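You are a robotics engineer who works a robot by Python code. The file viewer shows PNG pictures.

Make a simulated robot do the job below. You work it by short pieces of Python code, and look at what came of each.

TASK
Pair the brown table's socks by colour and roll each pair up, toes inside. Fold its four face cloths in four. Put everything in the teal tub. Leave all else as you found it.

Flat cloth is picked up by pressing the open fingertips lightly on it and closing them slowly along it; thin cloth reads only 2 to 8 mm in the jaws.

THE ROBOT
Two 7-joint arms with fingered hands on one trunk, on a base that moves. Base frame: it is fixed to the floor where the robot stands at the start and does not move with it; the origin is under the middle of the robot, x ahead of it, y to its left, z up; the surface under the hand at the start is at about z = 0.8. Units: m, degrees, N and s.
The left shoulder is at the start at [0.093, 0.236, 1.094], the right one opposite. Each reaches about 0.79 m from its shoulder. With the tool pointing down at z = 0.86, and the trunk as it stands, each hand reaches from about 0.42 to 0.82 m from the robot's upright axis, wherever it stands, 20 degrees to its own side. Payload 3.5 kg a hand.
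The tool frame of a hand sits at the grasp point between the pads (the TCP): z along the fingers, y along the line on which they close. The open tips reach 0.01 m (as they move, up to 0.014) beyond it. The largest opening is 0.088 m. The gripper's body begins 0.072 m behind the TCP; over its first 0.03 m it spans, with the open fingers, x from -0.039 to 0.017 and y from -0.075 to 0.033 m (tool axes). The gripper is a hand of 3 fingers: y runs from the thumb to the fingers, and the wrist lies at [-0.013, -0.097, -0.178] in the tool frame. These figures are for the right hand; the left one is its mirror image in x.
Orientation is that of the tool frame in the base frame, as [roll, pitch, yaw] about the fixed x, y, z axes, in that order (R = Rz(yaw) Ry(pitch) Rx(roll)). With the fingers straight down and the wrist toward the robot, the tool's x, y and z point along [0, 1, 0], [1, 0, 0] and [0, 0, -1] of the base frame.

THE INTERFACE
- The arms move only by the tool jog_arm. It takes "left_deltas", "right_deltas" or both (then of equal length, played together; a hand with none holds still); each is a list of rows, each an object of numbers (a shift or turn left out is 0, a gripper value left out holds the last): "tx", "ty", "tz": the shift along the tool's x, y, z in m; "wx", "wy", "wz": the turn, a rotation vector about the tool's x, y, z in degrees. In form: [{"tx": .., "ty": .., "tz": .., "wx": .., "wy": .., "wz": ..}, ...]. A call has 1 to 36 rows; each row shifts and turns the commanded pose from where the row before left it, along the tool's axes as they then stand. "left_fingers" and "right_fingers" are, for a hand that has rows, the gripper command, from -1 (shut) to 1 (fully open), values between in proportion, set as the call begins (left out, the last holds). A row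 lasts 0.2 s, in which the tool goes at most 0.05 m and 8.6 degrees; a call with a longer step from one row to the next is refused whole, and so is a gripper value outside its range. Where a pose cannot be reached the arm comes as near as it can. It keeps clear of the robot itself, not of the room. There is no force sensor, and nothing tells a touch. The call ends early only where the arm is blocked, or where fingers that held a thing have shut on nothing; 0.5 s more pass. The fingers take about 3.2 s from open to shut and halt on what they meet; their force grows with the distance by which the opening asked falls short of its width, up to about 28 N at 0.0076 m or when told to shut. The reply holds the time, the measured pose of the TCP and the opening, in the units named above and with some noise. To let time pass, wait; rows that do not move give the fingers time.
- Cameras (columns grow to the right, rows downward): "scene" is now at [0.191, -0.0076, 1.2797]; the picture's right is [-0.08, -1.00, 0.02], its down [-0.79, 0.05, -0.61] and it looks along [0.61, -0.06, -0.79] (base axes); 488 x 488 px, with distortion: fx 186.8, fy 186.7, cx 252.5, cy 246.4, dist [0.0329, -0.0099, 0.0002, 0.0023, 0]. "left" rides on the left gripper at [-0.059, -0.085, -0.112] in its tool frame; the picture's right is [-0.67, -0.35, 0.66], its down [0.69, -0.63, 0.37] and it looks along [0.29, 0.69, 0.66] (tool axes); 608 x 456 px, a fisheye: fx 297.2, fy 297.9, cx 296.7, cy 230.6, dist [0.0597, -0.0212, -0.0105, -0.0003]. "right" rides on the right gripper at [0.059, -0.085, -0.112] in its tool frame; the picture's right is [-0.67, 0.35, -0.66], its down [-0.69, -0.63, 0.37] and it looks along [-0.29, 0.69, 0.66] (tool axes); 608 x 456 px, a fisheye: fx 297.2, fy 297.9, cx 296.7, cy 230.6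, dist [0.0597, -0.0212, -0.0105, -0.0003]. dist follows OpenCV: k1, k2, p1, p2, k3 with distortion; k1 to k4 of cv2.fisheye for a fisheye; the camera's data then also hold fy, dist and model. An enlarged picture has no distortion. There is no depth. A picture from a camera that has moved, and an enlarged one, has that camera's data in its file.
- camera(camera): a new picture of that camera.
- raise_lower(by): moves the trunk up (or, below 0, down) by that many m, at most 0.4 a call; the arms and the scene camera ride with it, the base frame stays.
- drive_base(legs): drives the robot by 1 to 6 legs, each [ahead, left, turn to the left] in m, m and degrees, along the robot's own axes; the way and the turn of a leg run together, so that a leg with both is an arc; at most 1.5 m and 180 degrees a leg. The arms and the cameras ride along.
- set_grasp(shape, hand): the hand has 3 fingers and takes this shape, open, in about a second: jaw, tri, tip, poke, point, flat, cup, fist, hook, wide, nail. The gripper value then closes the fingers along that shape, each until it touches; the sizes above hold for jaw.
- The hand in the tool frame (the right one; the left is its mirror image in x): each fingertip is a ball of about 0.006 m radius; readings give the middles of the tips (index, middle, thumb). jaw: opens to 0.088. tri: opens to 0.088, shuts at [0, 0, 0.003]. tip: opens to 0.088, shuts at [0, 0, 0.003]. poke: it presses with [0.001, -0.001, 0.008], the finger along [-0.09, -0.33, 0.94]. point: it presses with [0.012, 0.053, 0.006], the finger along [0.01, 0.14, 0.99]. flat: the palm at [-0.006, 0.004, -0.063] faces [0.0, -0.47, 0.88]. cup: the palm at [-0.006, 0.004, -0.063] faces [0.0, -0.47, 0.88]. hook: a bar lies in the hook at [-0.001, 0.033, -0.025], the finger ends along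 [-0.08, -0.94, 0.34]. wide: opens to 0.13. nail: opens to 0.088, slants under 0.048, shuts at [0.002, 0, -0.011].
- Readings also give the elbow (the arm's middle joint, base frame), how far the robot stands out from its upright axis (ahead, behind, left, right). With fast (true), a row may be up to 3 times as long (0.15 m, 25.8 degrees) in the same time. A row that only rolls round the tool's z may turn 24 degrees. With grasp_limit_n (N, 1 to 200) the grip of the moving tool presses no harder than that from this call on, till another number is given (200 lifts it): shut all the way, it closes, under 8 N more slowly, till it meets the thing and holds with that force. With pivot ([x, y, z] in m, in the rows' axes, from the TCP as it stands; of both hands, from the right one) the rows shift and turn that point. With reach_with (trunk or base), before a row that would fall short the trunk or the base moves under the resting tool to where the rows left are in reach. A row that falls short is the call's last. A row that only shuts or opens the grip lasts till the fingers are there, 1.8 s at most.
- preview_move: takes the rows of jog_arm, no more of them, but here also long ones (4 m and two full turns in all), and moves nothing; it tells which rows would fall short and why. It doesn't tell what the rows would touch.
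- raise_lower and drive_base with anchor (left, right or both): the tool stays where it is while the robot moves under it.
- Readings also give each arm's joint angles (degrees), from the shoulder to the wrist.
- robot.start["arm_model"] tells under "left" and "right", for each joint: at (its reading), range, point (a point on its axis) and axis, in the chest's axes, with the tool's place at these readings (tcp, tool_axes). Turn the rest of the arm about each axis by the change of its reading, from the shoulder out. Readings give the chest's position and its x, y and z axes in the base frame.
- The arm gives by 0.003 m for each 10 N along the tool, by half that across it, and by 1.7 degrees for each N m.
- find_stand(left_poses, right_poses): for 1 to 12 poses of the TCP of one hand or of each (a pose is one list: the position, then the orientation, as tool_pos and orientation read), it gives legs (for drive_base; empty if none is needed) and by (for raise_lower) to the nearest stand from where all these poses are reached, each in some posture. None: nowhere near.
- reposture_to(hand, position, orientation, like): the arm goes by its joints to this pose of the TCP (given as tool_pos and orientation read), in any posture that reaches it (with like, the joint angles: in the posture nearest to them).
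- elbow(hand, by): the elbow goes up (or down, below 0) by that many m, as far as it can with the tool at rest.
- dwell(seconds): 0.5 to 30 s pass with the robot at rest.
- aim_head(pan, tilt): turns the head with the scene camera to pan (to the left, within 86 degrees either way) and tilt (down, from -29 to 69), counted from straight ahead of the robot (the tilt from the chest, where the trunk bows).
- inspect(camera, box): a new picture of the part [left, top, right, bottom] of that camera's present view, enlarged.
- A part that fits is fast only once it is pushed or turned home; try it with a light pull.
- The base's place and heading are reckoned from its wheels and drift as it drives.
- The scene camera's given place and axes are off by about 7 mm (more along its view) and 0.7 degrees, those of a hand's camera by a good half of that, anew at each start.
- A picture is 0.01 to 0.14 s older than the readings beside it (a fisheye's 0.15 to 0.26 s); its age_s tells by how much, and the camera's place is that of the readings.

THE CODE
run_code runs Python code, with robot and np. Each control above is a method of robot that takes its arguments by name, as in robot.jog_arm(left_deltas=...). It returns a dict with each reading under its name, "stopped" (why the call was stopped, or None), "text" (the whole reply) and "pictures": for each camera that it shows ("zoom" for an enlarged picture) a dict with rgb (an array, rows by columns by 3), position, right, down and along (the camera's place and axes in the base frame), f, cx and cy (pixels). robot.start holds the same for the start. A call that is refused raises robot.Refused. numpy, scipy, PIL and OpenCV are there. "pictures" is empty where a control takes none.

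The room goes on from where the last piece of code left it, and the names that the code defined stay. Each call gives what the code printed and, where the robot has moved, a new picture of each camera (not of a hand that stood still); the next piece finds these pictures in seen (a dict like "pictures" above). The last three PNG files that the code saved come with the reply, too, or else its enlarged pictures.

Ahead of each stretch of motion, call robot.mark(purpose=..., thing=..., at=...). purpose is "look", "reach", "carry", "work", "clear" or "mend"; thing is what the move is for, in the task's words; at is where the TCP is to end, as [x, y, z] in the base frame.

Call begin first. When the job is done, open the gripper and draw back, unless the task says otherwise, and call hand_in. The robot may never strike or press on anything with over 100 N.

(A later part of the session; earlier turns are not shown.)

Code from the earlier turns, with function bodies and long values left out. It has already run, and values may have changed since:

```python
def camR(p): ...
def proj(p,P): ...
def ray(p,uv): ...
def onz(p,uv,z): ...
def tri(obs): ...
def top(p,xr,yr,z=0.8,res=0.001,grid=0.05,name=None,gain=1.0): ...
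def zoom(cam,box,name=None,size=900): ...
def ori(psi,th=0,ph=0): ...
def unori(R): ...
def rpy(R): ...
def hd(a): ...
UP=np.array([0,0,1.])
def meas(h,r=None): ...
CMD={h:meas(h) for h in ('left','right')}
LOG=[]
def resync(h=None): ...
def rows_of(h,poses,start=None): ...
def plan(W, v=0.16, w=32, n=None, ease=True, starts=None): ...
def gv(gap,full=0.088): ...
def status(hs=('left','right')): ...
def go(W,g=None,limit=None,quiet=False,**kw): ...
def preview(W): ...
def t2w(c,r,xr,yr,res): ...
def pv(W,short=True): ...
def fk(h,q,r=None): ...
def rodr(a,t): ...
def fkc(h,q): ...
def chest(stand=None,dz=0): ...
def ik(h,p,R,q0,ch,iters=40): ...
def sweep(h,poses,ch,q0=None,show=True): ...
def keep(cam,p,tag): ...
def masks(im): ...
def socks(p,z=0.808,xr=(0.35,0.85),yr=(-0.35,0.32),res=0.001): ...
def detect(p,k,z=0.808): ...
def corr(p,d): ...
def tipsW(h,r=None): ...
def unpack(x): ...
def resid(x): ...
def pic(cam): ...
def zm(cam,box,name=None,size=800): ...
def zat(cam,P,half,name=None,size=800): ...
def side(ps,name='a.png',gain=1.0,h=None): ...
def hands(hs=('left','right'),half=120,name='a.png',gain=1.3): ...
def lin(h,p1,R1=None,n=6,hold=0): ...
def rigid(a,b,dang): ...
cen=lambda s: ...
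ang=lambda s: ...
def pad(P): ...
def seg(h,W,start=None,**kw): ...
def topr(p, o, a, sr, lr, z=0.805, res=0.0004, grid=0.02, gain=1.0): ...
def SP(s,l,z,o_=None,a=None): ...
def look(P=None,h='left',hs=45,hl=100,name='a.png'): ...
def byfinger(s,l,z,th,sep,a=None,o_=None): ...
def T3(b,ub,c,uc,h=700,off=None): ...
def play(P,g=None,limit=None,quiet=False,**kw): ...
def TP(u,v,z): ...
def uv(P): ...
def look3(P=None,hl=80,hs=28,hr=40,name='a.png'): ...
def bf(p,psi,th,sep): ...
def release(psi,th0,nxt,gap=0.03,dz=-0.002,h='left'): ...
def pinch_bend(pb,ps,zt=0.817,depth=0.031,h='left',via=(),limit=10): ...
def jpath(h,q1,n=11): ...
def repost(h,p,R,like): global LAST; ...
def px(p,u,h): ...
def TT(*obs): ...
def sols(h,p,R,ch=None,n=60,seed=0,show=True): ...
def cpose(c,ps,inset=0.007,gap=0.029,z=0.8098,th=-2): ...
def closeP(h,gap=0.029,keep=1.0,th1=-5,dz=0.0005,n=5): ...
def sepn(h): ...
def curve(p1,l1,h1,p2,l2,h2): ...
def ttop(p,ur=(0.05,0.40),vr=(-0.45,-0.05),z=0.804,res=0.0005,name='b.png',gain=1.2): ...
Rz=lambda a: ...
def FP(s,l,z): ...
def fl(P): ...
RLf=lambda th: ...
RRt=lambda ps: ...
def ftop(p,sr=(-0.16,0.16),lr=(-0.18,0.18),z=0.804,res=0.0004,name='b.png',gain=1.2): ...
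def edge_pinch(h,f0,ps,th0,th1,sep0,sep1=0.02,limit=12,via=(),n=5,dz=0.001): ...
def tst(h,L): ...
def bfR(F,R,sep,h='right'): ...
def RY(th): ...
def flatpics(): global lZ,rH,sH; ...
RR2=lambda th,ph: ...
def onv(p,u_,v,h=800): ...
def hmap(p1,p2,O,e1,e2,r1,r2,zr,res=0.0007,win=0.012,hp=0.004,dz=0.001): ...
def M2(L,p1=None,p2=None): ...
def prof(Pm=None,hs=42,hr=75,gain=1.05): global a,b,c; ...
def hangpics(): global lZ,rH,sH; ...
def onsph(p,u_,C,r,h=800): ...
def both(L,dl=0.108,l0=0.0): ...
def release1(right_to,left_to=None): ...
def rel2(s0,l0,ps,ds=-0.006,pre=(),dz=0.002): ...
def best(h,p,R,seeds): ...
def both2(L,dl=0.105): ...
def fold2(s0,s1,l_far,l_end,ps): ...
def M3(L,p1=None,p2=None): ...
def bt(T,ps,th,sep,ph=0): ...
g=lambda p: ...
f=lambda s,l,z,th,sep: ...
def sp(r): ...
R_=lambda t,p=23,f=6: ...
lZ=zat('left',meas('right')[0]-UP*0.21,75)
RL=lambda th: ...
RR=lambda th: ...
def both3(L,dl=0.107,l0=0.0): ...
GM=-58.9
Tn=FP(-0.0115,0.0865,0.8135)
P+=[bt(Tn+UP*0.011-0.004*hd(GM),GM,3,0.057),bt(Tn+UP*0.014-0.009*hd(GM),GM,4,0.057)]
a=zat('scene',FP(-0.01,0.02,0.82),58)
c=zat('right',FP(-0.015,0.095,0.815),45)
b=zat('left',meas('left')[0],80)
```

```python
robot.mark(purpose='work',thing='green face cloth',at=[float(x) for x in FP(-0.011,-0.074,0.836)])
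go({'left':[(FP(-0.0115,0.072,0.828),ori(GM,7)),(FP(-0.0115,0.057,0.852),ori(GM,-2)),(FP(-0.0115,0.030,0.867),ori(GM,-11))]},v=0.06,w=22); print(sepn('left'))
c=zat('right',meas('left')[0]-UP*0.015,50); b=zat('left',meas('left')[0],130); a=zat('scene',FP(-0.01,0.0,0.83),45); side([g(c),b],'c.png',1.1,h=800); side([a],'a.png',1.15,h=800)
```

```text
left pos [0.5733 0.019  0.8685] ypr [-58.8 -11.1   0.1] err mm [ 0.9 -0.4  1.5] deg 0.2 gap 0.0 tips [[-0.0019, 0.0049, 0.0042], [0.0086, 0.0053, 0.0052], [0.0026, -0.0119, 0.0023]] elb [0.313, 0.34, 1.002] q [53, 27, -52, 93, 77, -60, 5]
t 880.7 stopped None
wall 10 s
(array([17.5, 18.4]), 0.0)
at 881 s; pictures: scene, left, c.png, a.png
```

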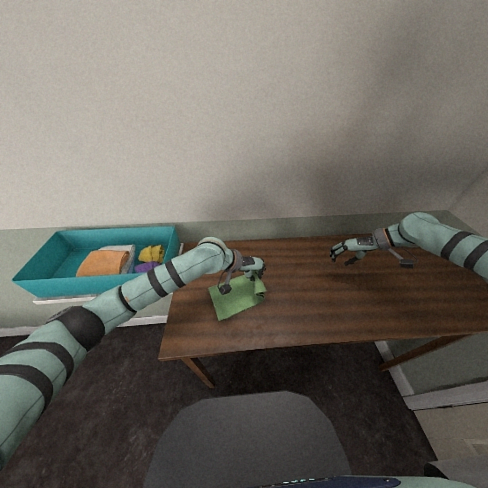

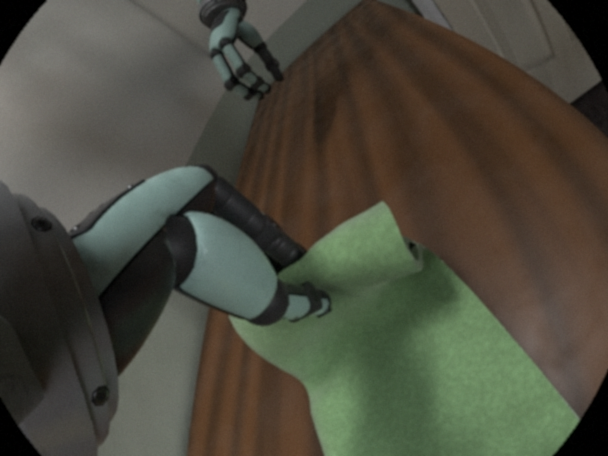

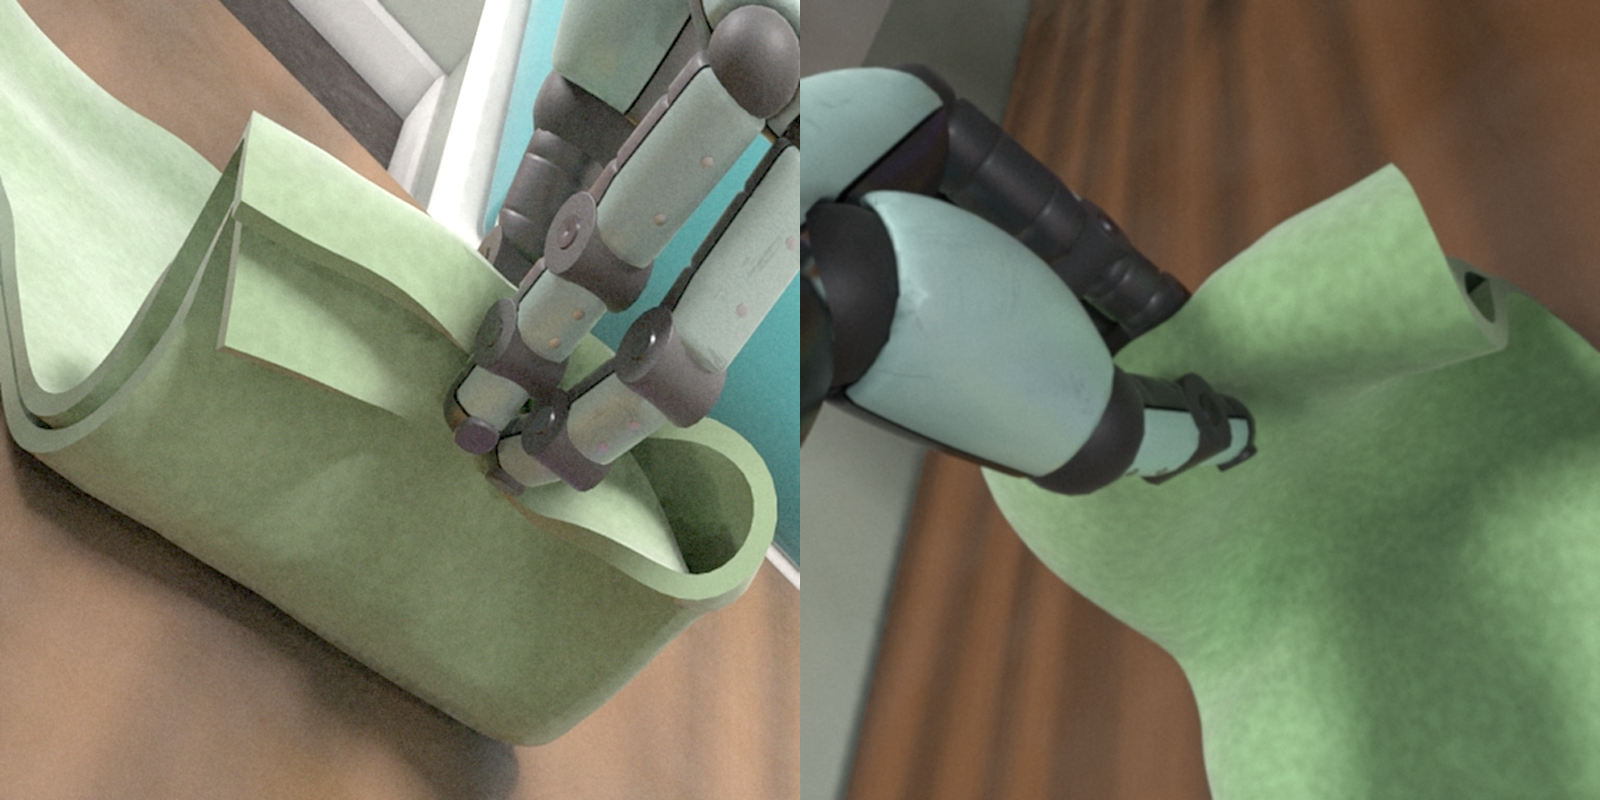

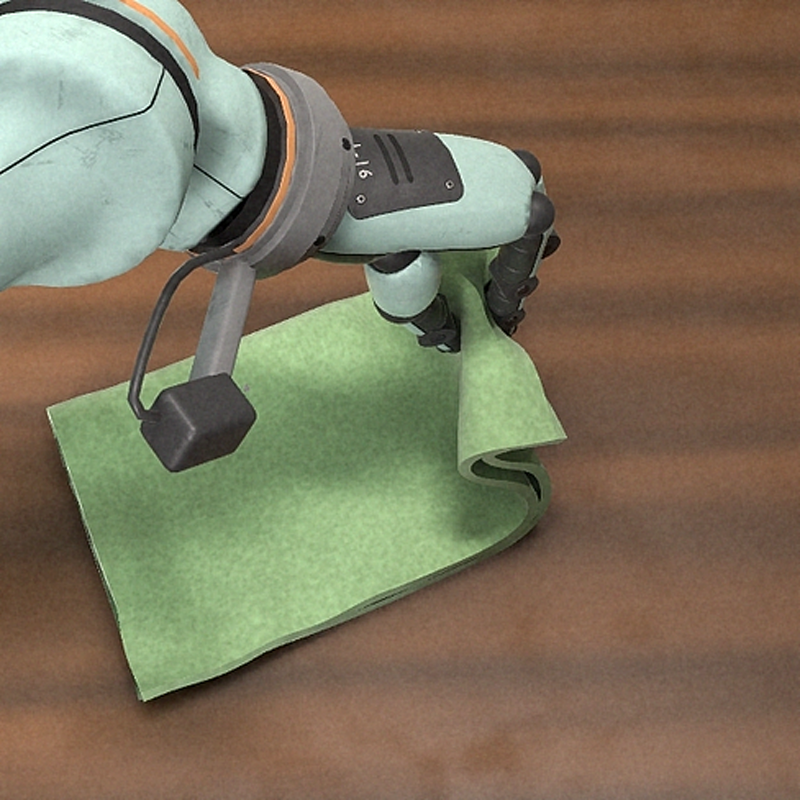

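```python
go({'left':[(FP(-0.0115,-0.008,0.866),ori(GM,-20)),(FP(-0.0115,-0.045,0.853),ori(GM,-26)),(FP(-0.0115,-0.073,0.838),ori(GM,-29))]},v=0.055,w=22); print(sepn('left'))
c=zat('right',meas('left')[0]+0.03*hd(GM),50); b=zat('left',meas('left')[0],130); a=zat('scene',FP(-0.01,-0.05,0.83),38); side([a,b],'a.png',1.15,h=800); side([g(c)],'c.png',1.1,h=700)
ftop(a,(-0.12,0.10),(-0.18,0.08),z=0.815,name='b.png');
```

```text
left pos [0.5205 0.1073 0.8393] ypr [-58.7 -29.    0.1] err mm [ 1.4 -0.3  1.3] deg 0.3 gap 0.0 tips [[-0.0019, 0.0049, 0.0042], [0.0086, 0.0053, 0.0052], [0.0026, -0.0119, 0.0023]] elb [0.194, 0.408, 0.965] q [30, 41, -42, 102, 96, -39, -36]
t 883.4 stopped None
wall 14 s
(array([17.5, 18.4]), 0.0)
at 883 s; pictures: scene, left, a.png, c.png, b.png
```

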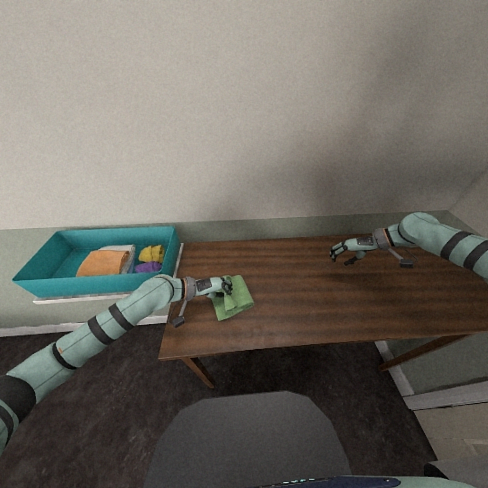

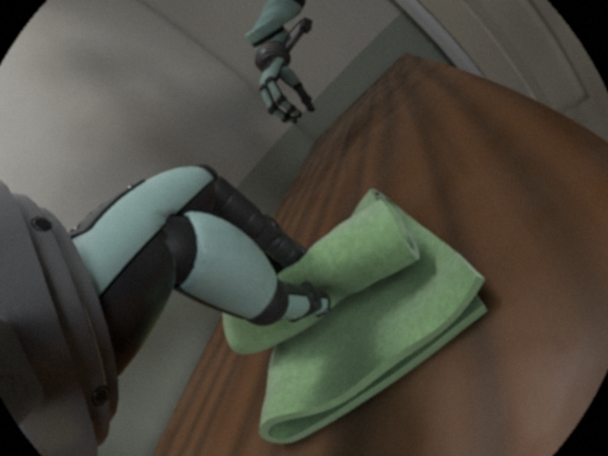

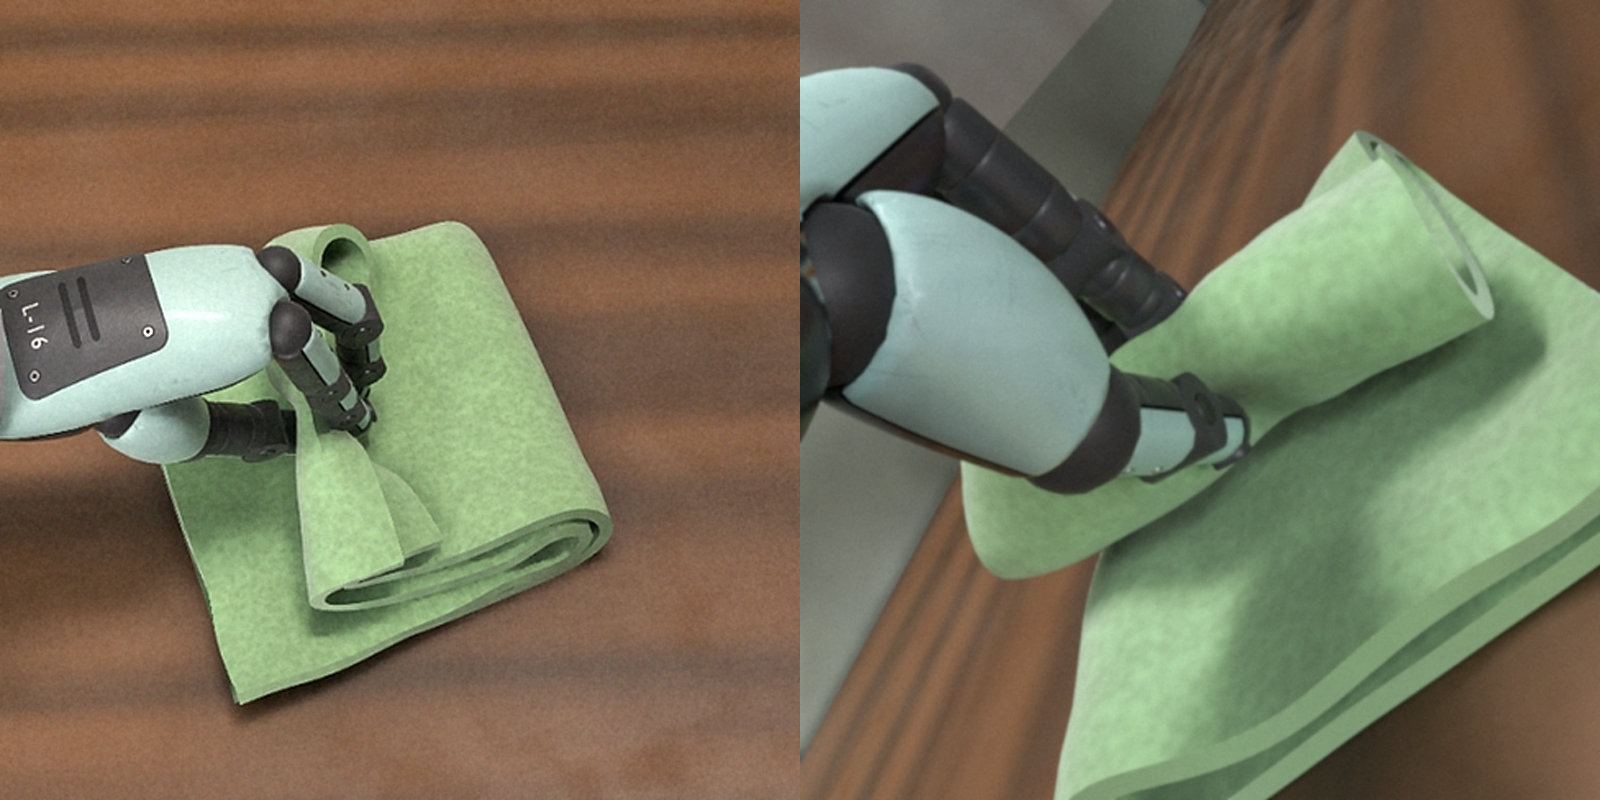

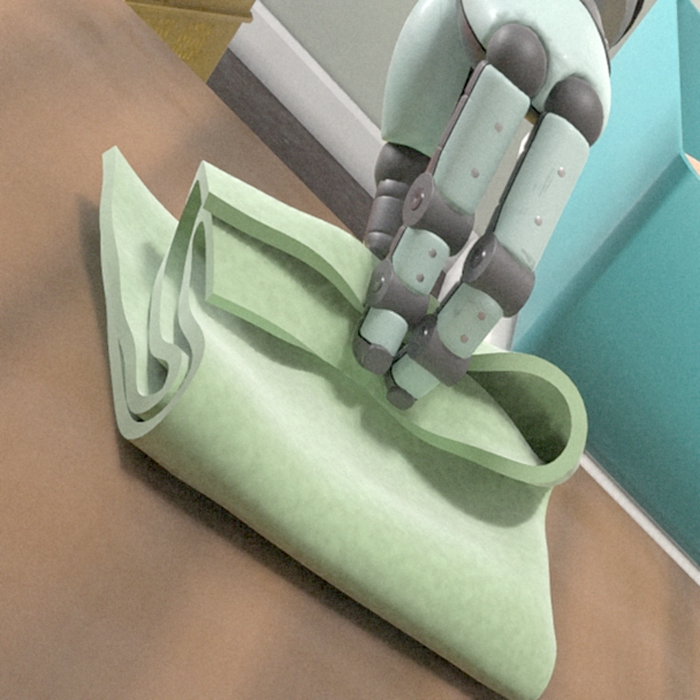

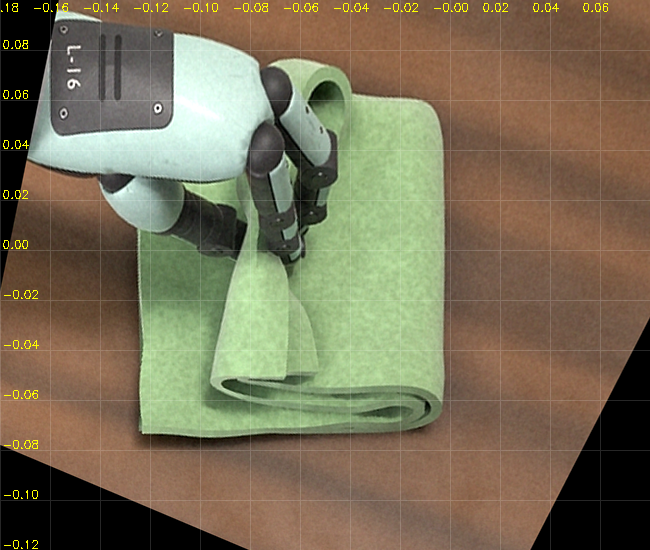

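```python
s0=-0.0125
f=lambda l,z,th,sep:bt(FP(s0,l,z),GM,th,sep)
print(fl(tipsW('left')))
P=[f(-0.082,0.829,-29,0.019),f(-0.084,0.827,-29,0.024),f(-0.087,0.8245,-29,0.031),f(-0.090,0.8225,-29,0.038),f(-0.093,0.821,-29,0.045),f(-0.096,0.820,-29,0.052),f(-0.099,0.8195,-29,0.058),f(-0.104,0.819,-29,0.06)]
P+=seg('left',[f(-0.128,0.8185,-28,0.06),f(-0.15,0.820,-26,0.06)],start=P[-1],v=0.06)
for q,e,pts in sweep('left',P[-2:],chest(),show=False): print(np.linalg.norm(pts[5]-TP(0.21,0.012,0.904)).round(3),end=' ')
r=pv({'left':P}); print(r[:100])
if r.startswith('every'):
    robot.mark(purpose='clear',thing='green face cloth',at=[float(x) for x in P[-1][0]])
    play({'left':P},g={'left':gv(0.047)})
c=zat('right',FP(-0.01,-0.07,0.82),50); b=zat('left',meas('left')[0],150); a=zat('scene',FP(-0.01,-0.06,0.83),38); side([a,b],'a.png',1.15,h=800); side([g(c)],'c.png',1.1,h=700)
ftop(a,(-0.12,0.10),(-0.18,0.08),z=0.815,name='b.png');
```

```text
[[-0.0124 -0.0657  0.838 ]
 [-0.0019 -0.0649  0.8373]
 [-0.008  -0.0813  0.8315]]
0.12 0.122 every row is in reach
left pos [0.4924 0.1508 0.8363] ypr [-58.6 -26.4   0.1] err mm [ 0.6 -0.3  0.5] deg 0.5 gap 0.0462 tips [[-0.0053, 0.0305, 0.0033], [0.0086, 0.0295, 0.0043], [-0.0002, -0.031, 0.0019]] elb [0.163, 0.436, 0.981] q [25, 48, -39, 107, 101, -41, -38]
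t 886.5 stopped None
wall 12 s
at 886 s; pictures: scene, left, a.png, c.png, b.png
```

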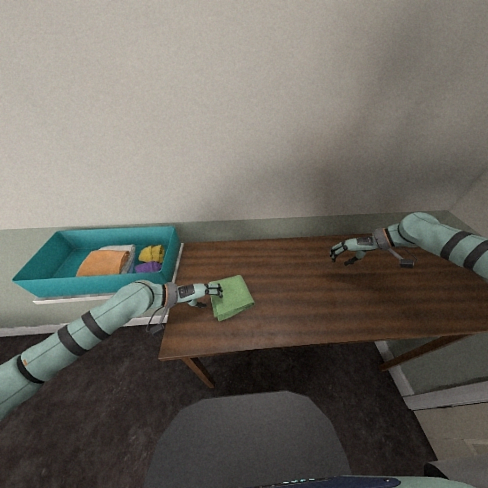

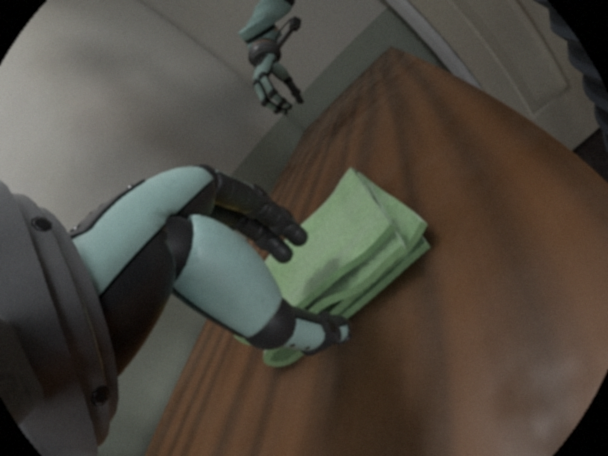

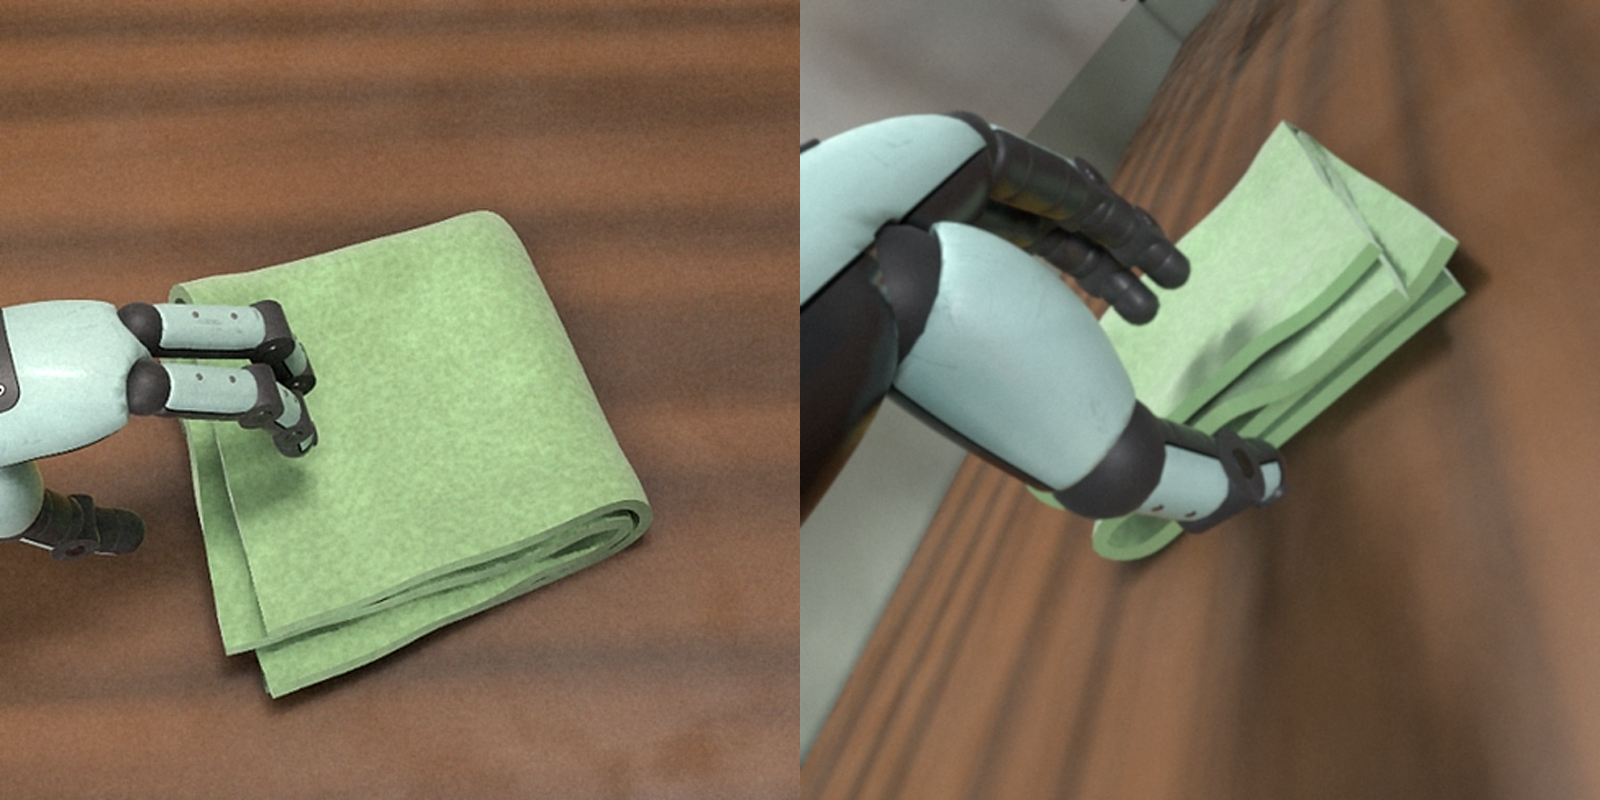

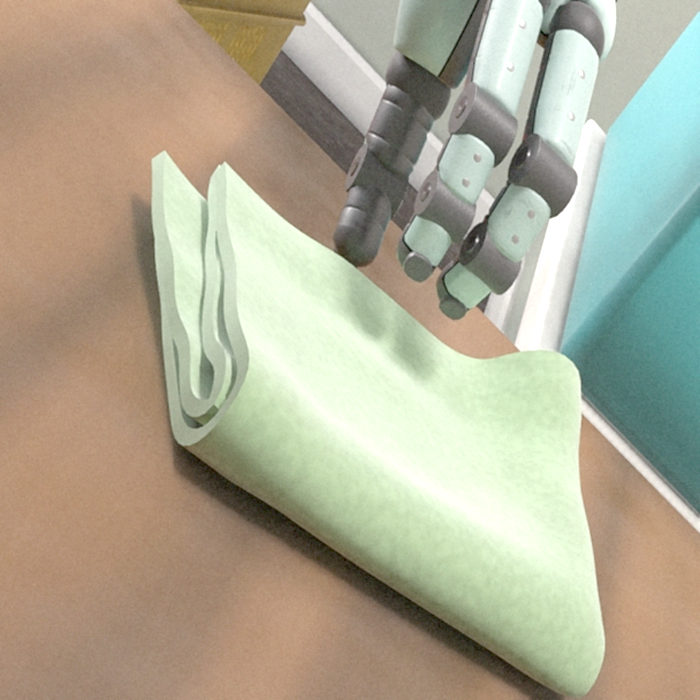

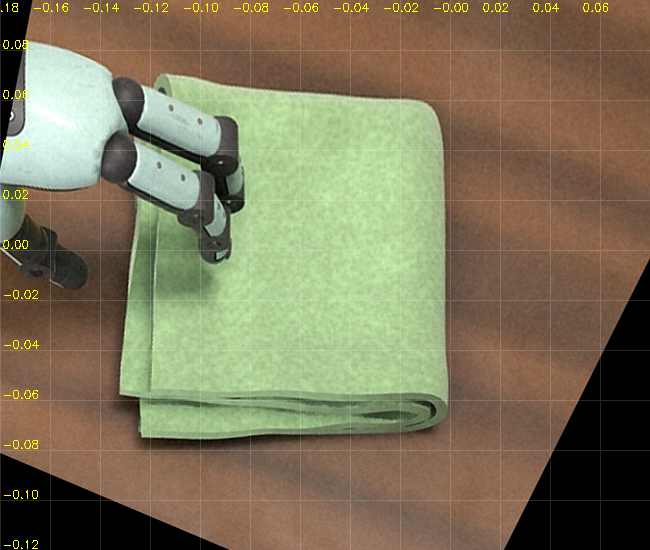

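```python
Wt=[(TP(0.16,0.355,0.975),ori(22,28)),(TP(0.225,0.355,0.945),ori(22,30)),(TP(0.30,0.355,0.88),ori(22,26)),(TP(0.365,0.355,0.838),ori(22,13))]
print(robot.find_stand(left_poses=[[float(x) for x in np.r_[p,rpy(R)]] for p,R in Wt])['text'][:400])
Cc,cc=chest()
for dl,da in [(0,0),(0.06,0),(0.1,0),(0.14,0),(0.18,0)]:
    o=sweep('left',Wt,(Cc,cc+dl*hd(102.8)+da*hd(12.8)),q0=[71,63,-62,51,110,-95,39],show=False); print(dl,da,[(e.round(3),int(q[3])) for q,e,_ in o])
side([pic('scene')],'a.png',1.4,h=900)
```

```text
legs: [[0.0, 0.225, 0.0], [0.0, 0.0, -15.0]]
by: -0.1
0 0 [(np.float64(0.0), 64), (np.float64(0.0), 31), (np.float64(0.041), 2), (np.float64(0.067), 2)]
0.06 0 [(np.float64(0.0), 80), (np.float64(0.0), 55), (np.float64(0.013), 21), (np.float64(0.039), 21)]
0.1 0 [(np.float64(0.0), 88), (np.float64(0.0), 65), (np.float64(0.0), 27), (np.float64(0.021), 19)]
0.14 0 [(np.float64(0.0), 94), (np.float64(0.0), 73), (np.float64(0.0), 42), (np.float64(0.003), 11)]
0.18 0 [(np.float64(0.0), 100), (np.float64(0.0), 79), (np.float64(0.0), 51), (np.float64(0.0), 31)]
at 886 s; pictures: scene, a.png
```

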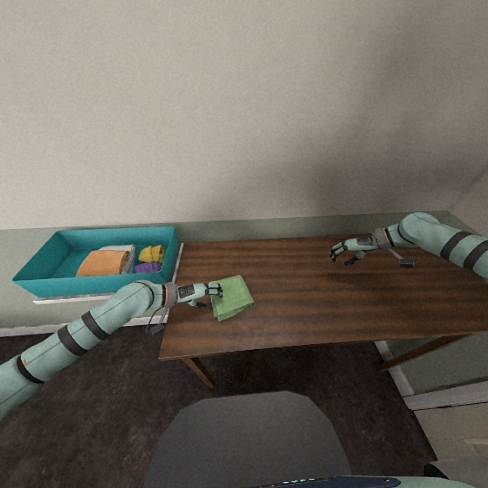

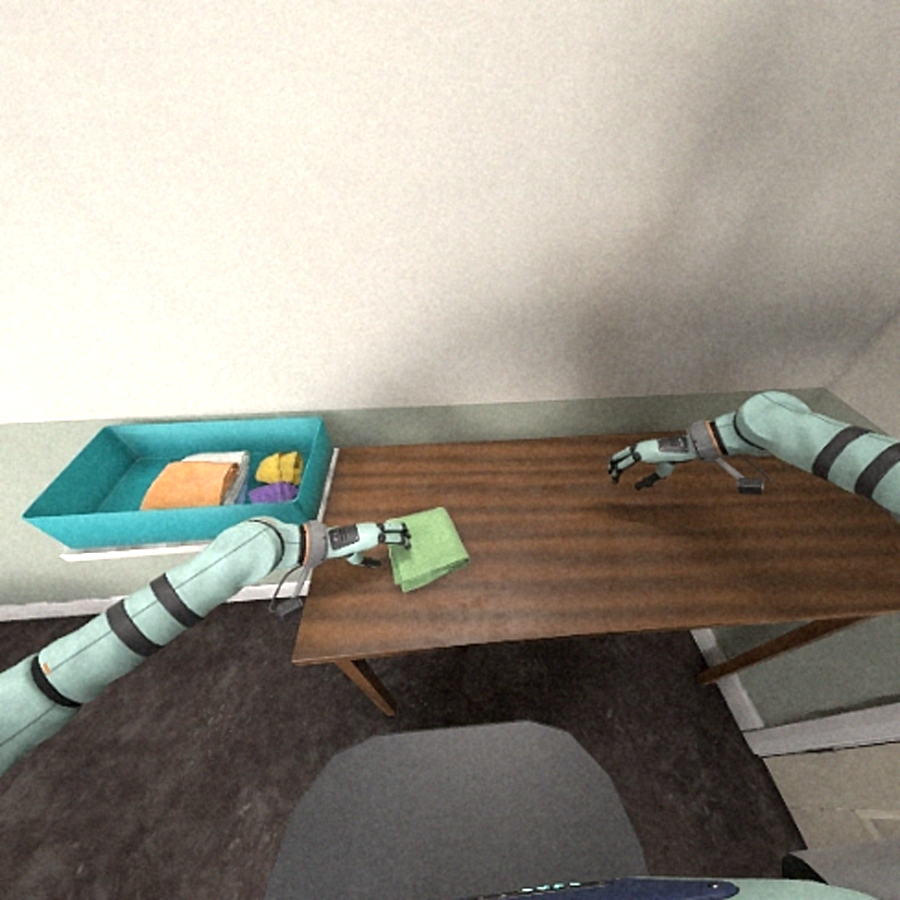

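```python
s=pic('scene')
print('base',uv(np.array([0.0955,-0.0297,0])),'leg foot',uv(onz(s,[(213,386)],0.0)),'table corner',uv(onz(s,[(159,357)],0.8)))
# floor points seen by the left camera in the spread pose
print('base front',uv(onz(lZ,px(lZ,[(527,580),(560,555),(620,547),(680,578),(708,612),(528,620)],800),0.22)),uv(onz(lZ,px(lZ,[(527,580),(560,555),(620,547),(680,578),(708,612),(528,620)],800),0.1)))
print('crate',uv(onz(lZ,px(lZ,[(245,700),(235,790),(262,672)],800),0.0)))
print({k:v for k,v in robot.start.items() if k in ('stands out',)})
print([ (round(r['clock']),r['stands out']) for r in LOG[::25]])
```

```text
base [[-0.289 -0.228]] leg foot [[ 0.037 -0.033]] table corner [[ 0.004 -0.002]]
base front [[-0.071 -0.083]
 [-0.042 -0.221]
 [-0.07  -0.381]
 [-0.157 -0.443]
 [-0.218 -0.434]
 [-0.151 -0.024]] [[-0.084 -0.067]
 [-0.052 -0.221]
 [-0.083 -0.402]
 [-0.18  -0.471]
 [-0.249 -0.461]
 [-0.174 -0.001]]
crate [[-0.176  1.814]
 [-0.44   1.773]
 [-0.091  1.681]]
{'stands out': [0.59, 0.23, 0.51, 0.52]}
[(6, [0.65, 0.26, 0.31, 0.51]), (63, [0.64, 0.26, 0.46, 0.56]), (139, [0.5, 0.26, 0.5, 0.6]), (214, [0.7, 0.26, 0.48, 0.59]), (291, [0.63, 0.26, 0.5, 0.59]), (391, [0.63, 0.26, 0.31, 0.59]), (480, [0.49, 0.26, 0.44, 0.46]), (563, [0.55, 0.26, 0.41, 0.47]), (661, [0.65, 0.26, 0.55, 0.73]), (752, [0.48, 0.26, 0.33, 0.67]), (818, [0.55, 0.26, 0.59, 0.74])]
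at 886 s; pictures: none, as the robot has not moved
```

```python
ps=GM
f0=FP(-0.0075,-0.003,0.8065)+0.009*hd(ps)
robot.mark(purpose='reach',thing='green face cloth',at=[float(x) for x in bf(f0,ps,22,0.043)[0]])
via=[(FP(-0.012,-0.128,0.868),ori(ps,-18)),(FP(-0.01,-0.075,0.888),ori(ps,0)),(FP(-0.008,-0.022,0.868),ori(ps,16))]
p,R=bf(f0,ps,22,0.043)
P=plan({'left':via+[(p+UP*0.02,R),(p,R)]},v=[0.09,0.11,0.11,0.08,0.06],w=30); r=pv(P); print(r[:100])
if r.startswith('every'):
    play(P,g={'left':gv(0.031)},quiet=True); print((meas('left')[0]-CMD['left'][0]).round(4),fl(tipsW('left')))
    Q=[bf(f0-0.017*u*hd(ps)+UP*0.002*u,ps,22+9*u,0.043-0.016*u) for u in np.arange(1,7)/6]
    play({'left':Q+[Q[-1]]},g={'left':-1},limit=9); print(sepn('left'))
c=zat('right',FP(-0.01,-0.02,0.82),50); b=zat('left',meas('left')[0],130); a=zat('scene',FP(-0.01,-0.05,0.83),38); side([a,b],'a.png',1.15,h=800); side([g(c)],'c.png',1.1,h=700)
```

```text
every row is in reach
[ 0.0014 -0.0006  0.0014] [[-0.0118  0.0063  0.8074]
 [ 0.0033  0.008   0.8072]
 [-0.0069 -0.0326  0.8251]]
left pos [0.5502 0.0643 0.8195] ypr [-59.   30.8  -0.1] err mm [ 0.8 -0.9  1.5] deg 0.2 gap 0.0 tips [[-0.0051, 0.0038, 0.0041], [0.0104, 0.0038, 0.0045], [0.0015, -0.0145, 0.0031]] elb [0.38, 0.282, 1.072] q [73, 19, -72, 74, 96, -91, 23]
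t 891.3 stopped None
wall 9 s
(array([19.5, 20.4]), 0.0)
at 891 s; pictures: scene, left, a.png, c.png
```

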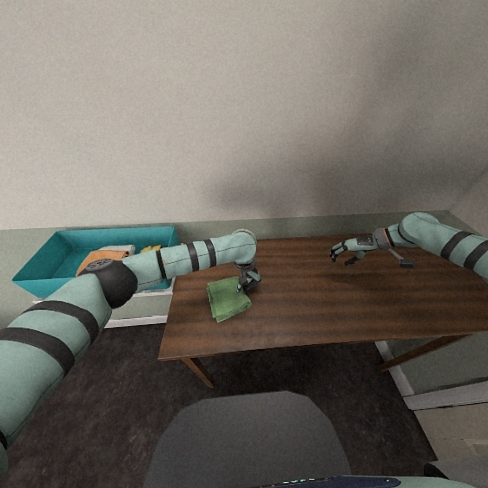

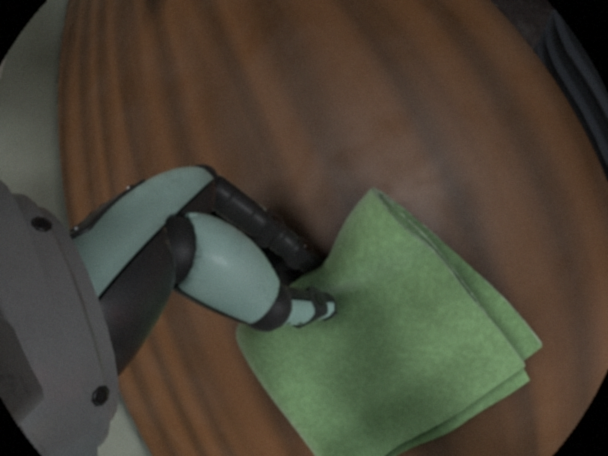

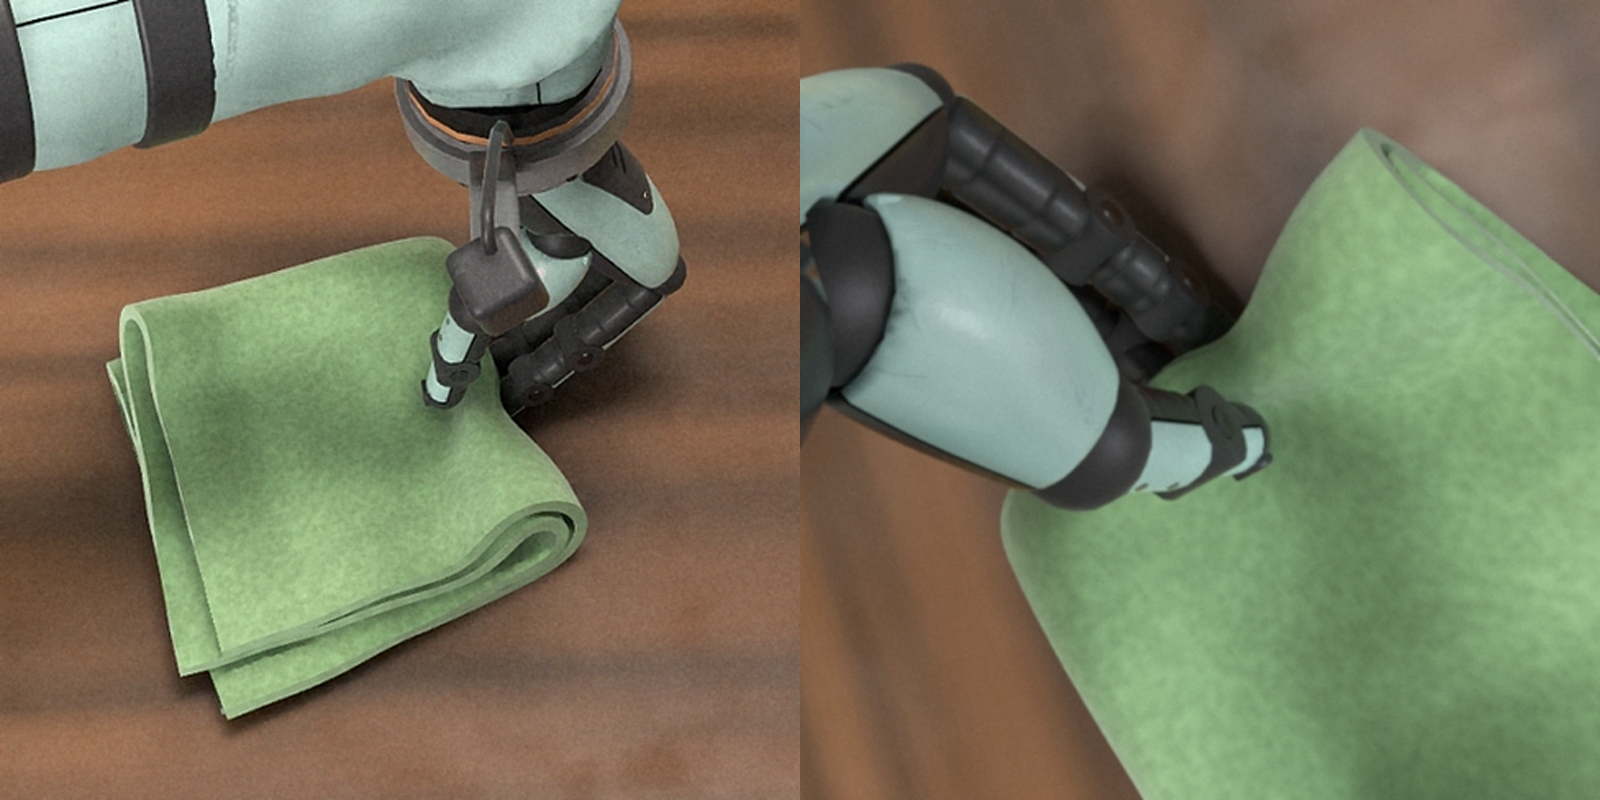

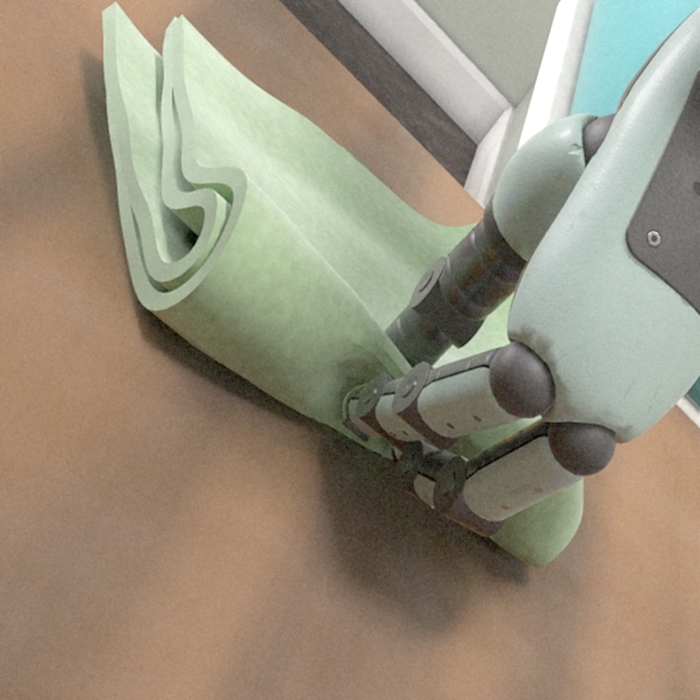

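```python
robot.mark(purpose='carry',thing='green face cloth',at=[float(x) for x in TP(0.362,0.355,0.84)])
p0,Ra=CMD['left']
W=[(p0+UP*0.04-0.008*hd(ps),ori(ps,29)),(p0+UP*0.12-0.05*hd(ps),ori(ps+6,25)),(TP(0.15,-0.11,0.99),ori(-25,24))]
P=plan({'left':W},v=[0.08,0.11,0.12],w=28); r=pv(P); print(r[:100])
if r.startswith('every'):
    play(P); print(sepn('left'))
    Pm=meas('left')[0]-UP*0.07
    a=zat('scene',Pm,42); b=zat('left',Pm,150); c=zat('right',Pm,55); side([a,b],'a.png',1.15,h=800); side([g(c)],'c.png',1.0,h=700)
```

```text
every row is in reach
left pos [0.4967 0.1832 0.9911] ypr [-24.8  23.8  -0.3] err mm [-0.2 -0.4  1.1] deg 0.5 gap 0.0 tips [[-0.0059, 0.0007, 0.0028], [0.0102, 0.0022, 0.0049], [0.004, -0.0152, 0.0026]] elb [0.314, 0.435, 1.189] q [82, 57, -66, 112, 112, -96, 65]
t 894.4 stopped None
wall 12 s
(array([18.7, 18.6]), 0.0)
at 895 s; pictures: scene, left, a.png, c.png
```

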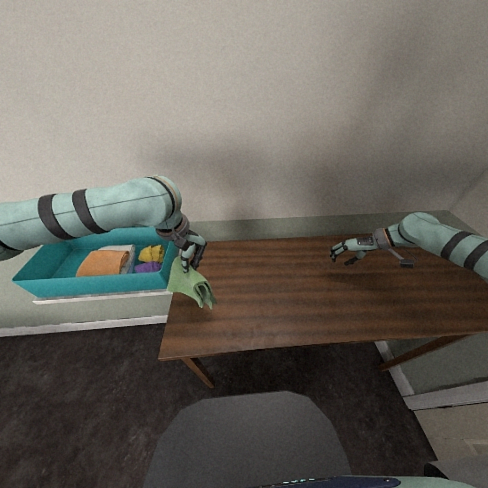

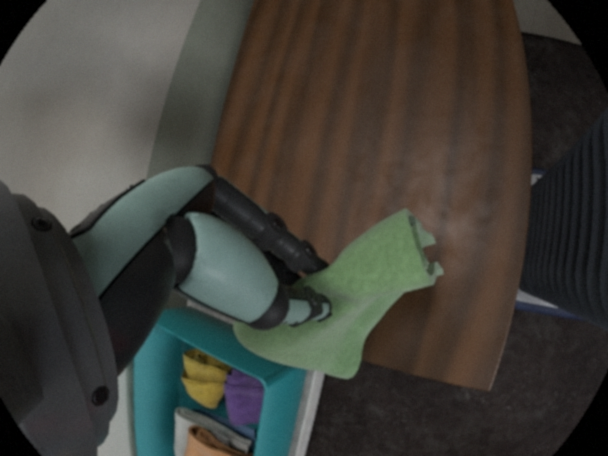

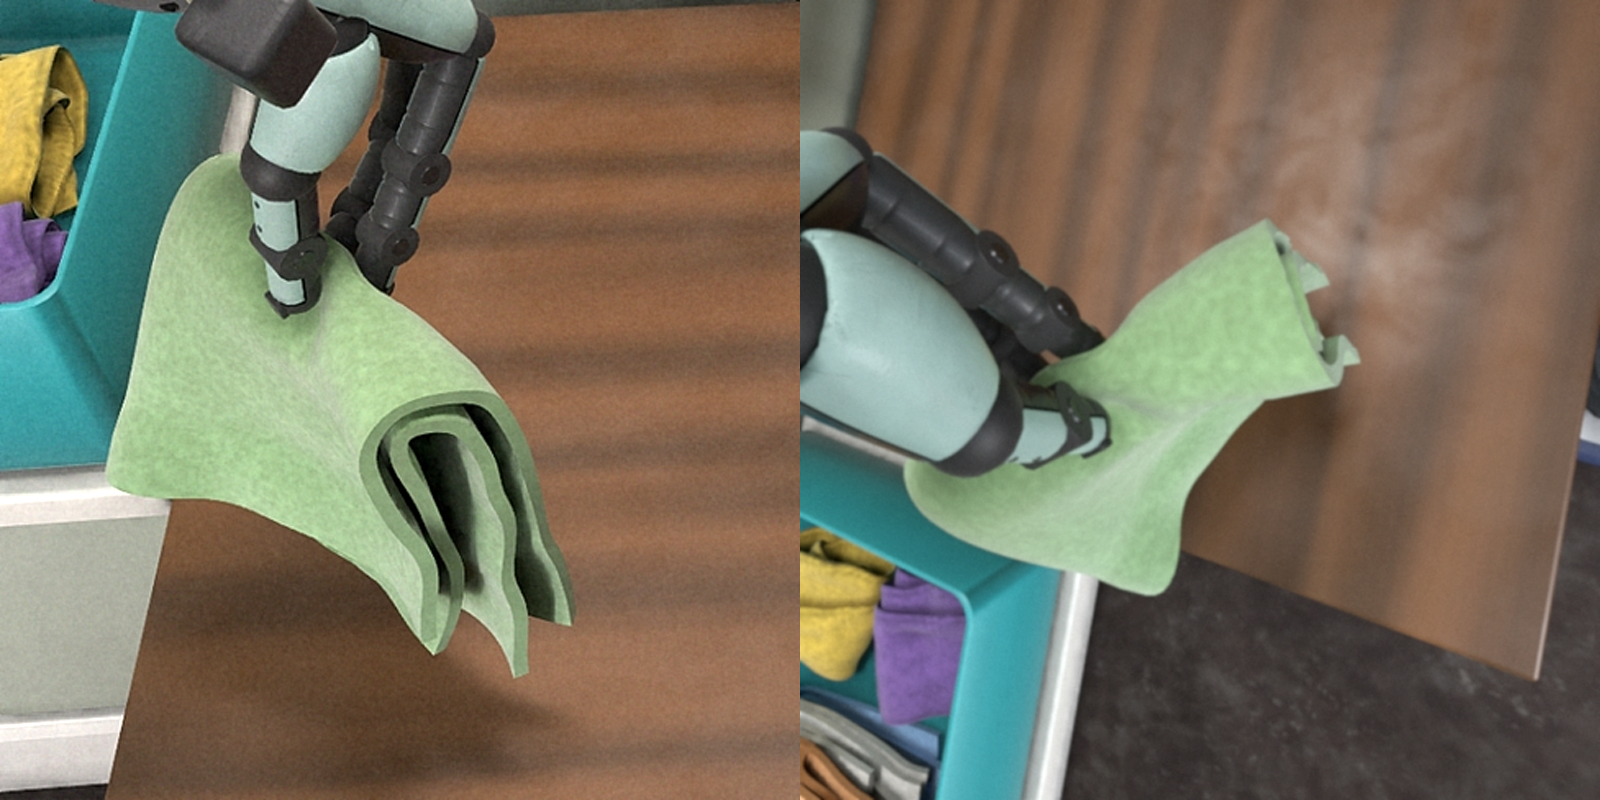

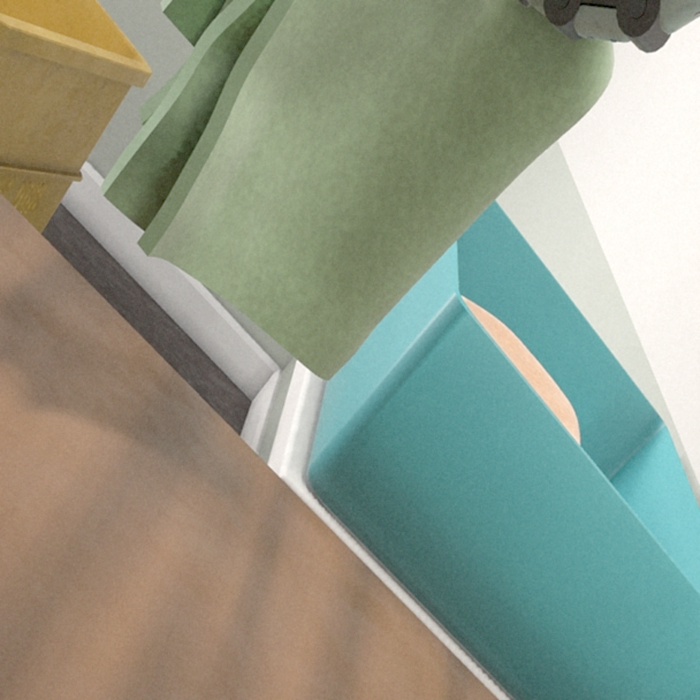

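```python
W=[(TP(0.135,0.0,0.995),ori(0,25,2)),(TP(0.145,0.125,0.985),ori(22,27,4))]
P=plan({'left':W},v=0.13,w=28); r=pv(P); print(r[:100])
if r.startswith('every'):
    play(P); print(sepn('left'))
    b=pic('left'); side([g(b)],'a.png',1.0,h=912)
```

```text
every row is in reach
left pos [0.4388 0.4122 0.9847] ypr [22.1 26.6  3.9] err mm [-0.4  0.8 -0.3] deg 0.4 gap 0.0 tips [[-0.0059, 0.0007, 0.0028], [0.0102, 0.0039, 0.0049], [0.0062, -0.0139, 0.0037]] elb [0.162, 0.507, 1.232] q [72, 90, -68, 112, 113, -91, 75]
t 899.9 stopped None
wall 12 s
(array([19. , 18.3]), 0.0)
at 900 s; pictures: scene, left, a.png
```

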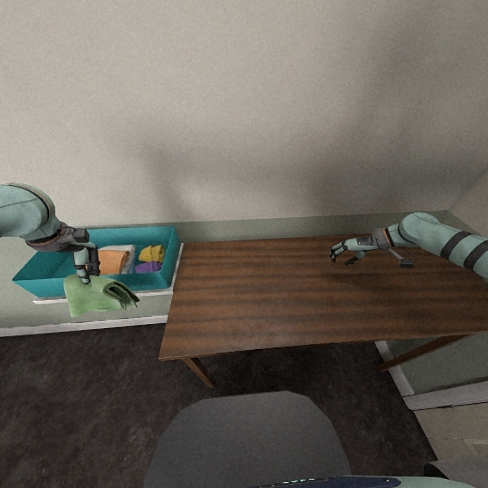

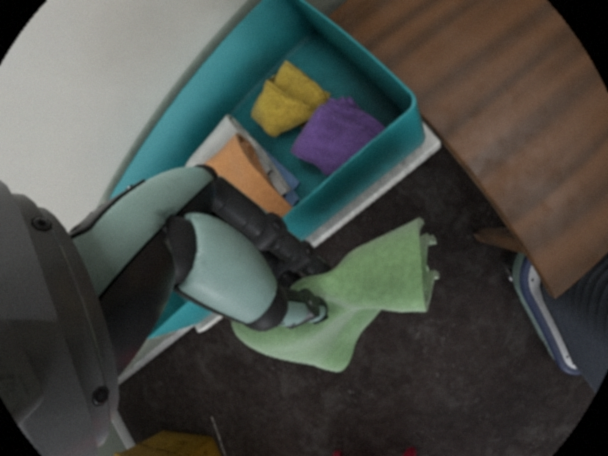

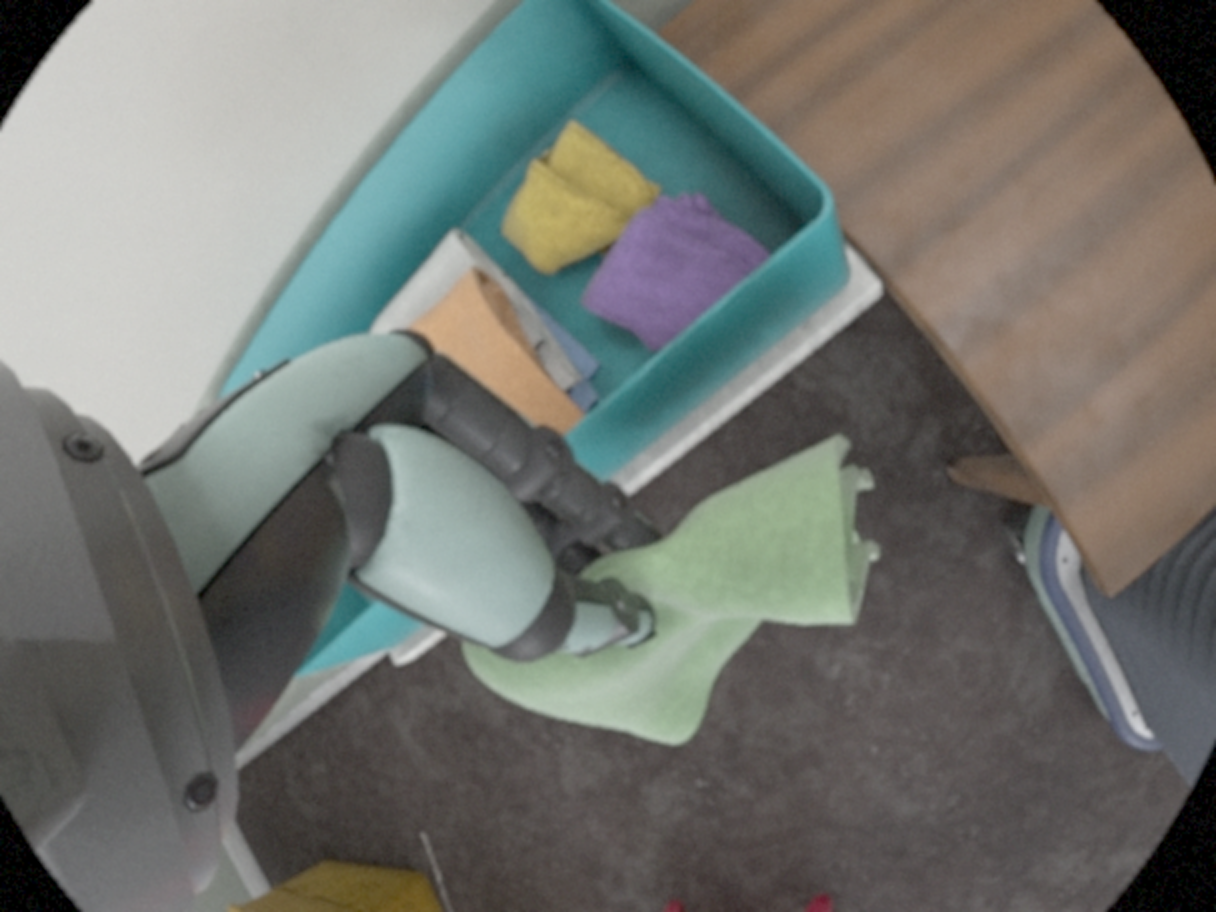

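```python
for nm,u,z in [('chair foot 1',(675,905),0),('chair foot 2',(822,900),0),('leg foot',(950,470),0),('wheel',(1015,550),0.05),('base side',(1030,580),0.12),('base side2',(1110,720),0.12),('base front',(1033,512),0.12)]:
    print(nm,uv(onz(b,px(b,[u],912),z)))
a=zat('scene',meas('left')[0]-UP*0.05,48); b=zat('left',meas('left')[0]-UP*0.05,150); side([a,b],'a.png',1.15,h=800)
```

```text
chair foot 1 [[-0.491  0.971]]
chair foot 2 [[-0.601  0.637]]
leg foot [[ 0.051 -0.028]]
wheel [[-0.123 -0.042]]
base side [[-0.162 -0.03 ]]
base side2 [[-0.462 -0.04 ]]
base front [[-0.075 -0.092]]
at 900 s; pictures: a.png
```

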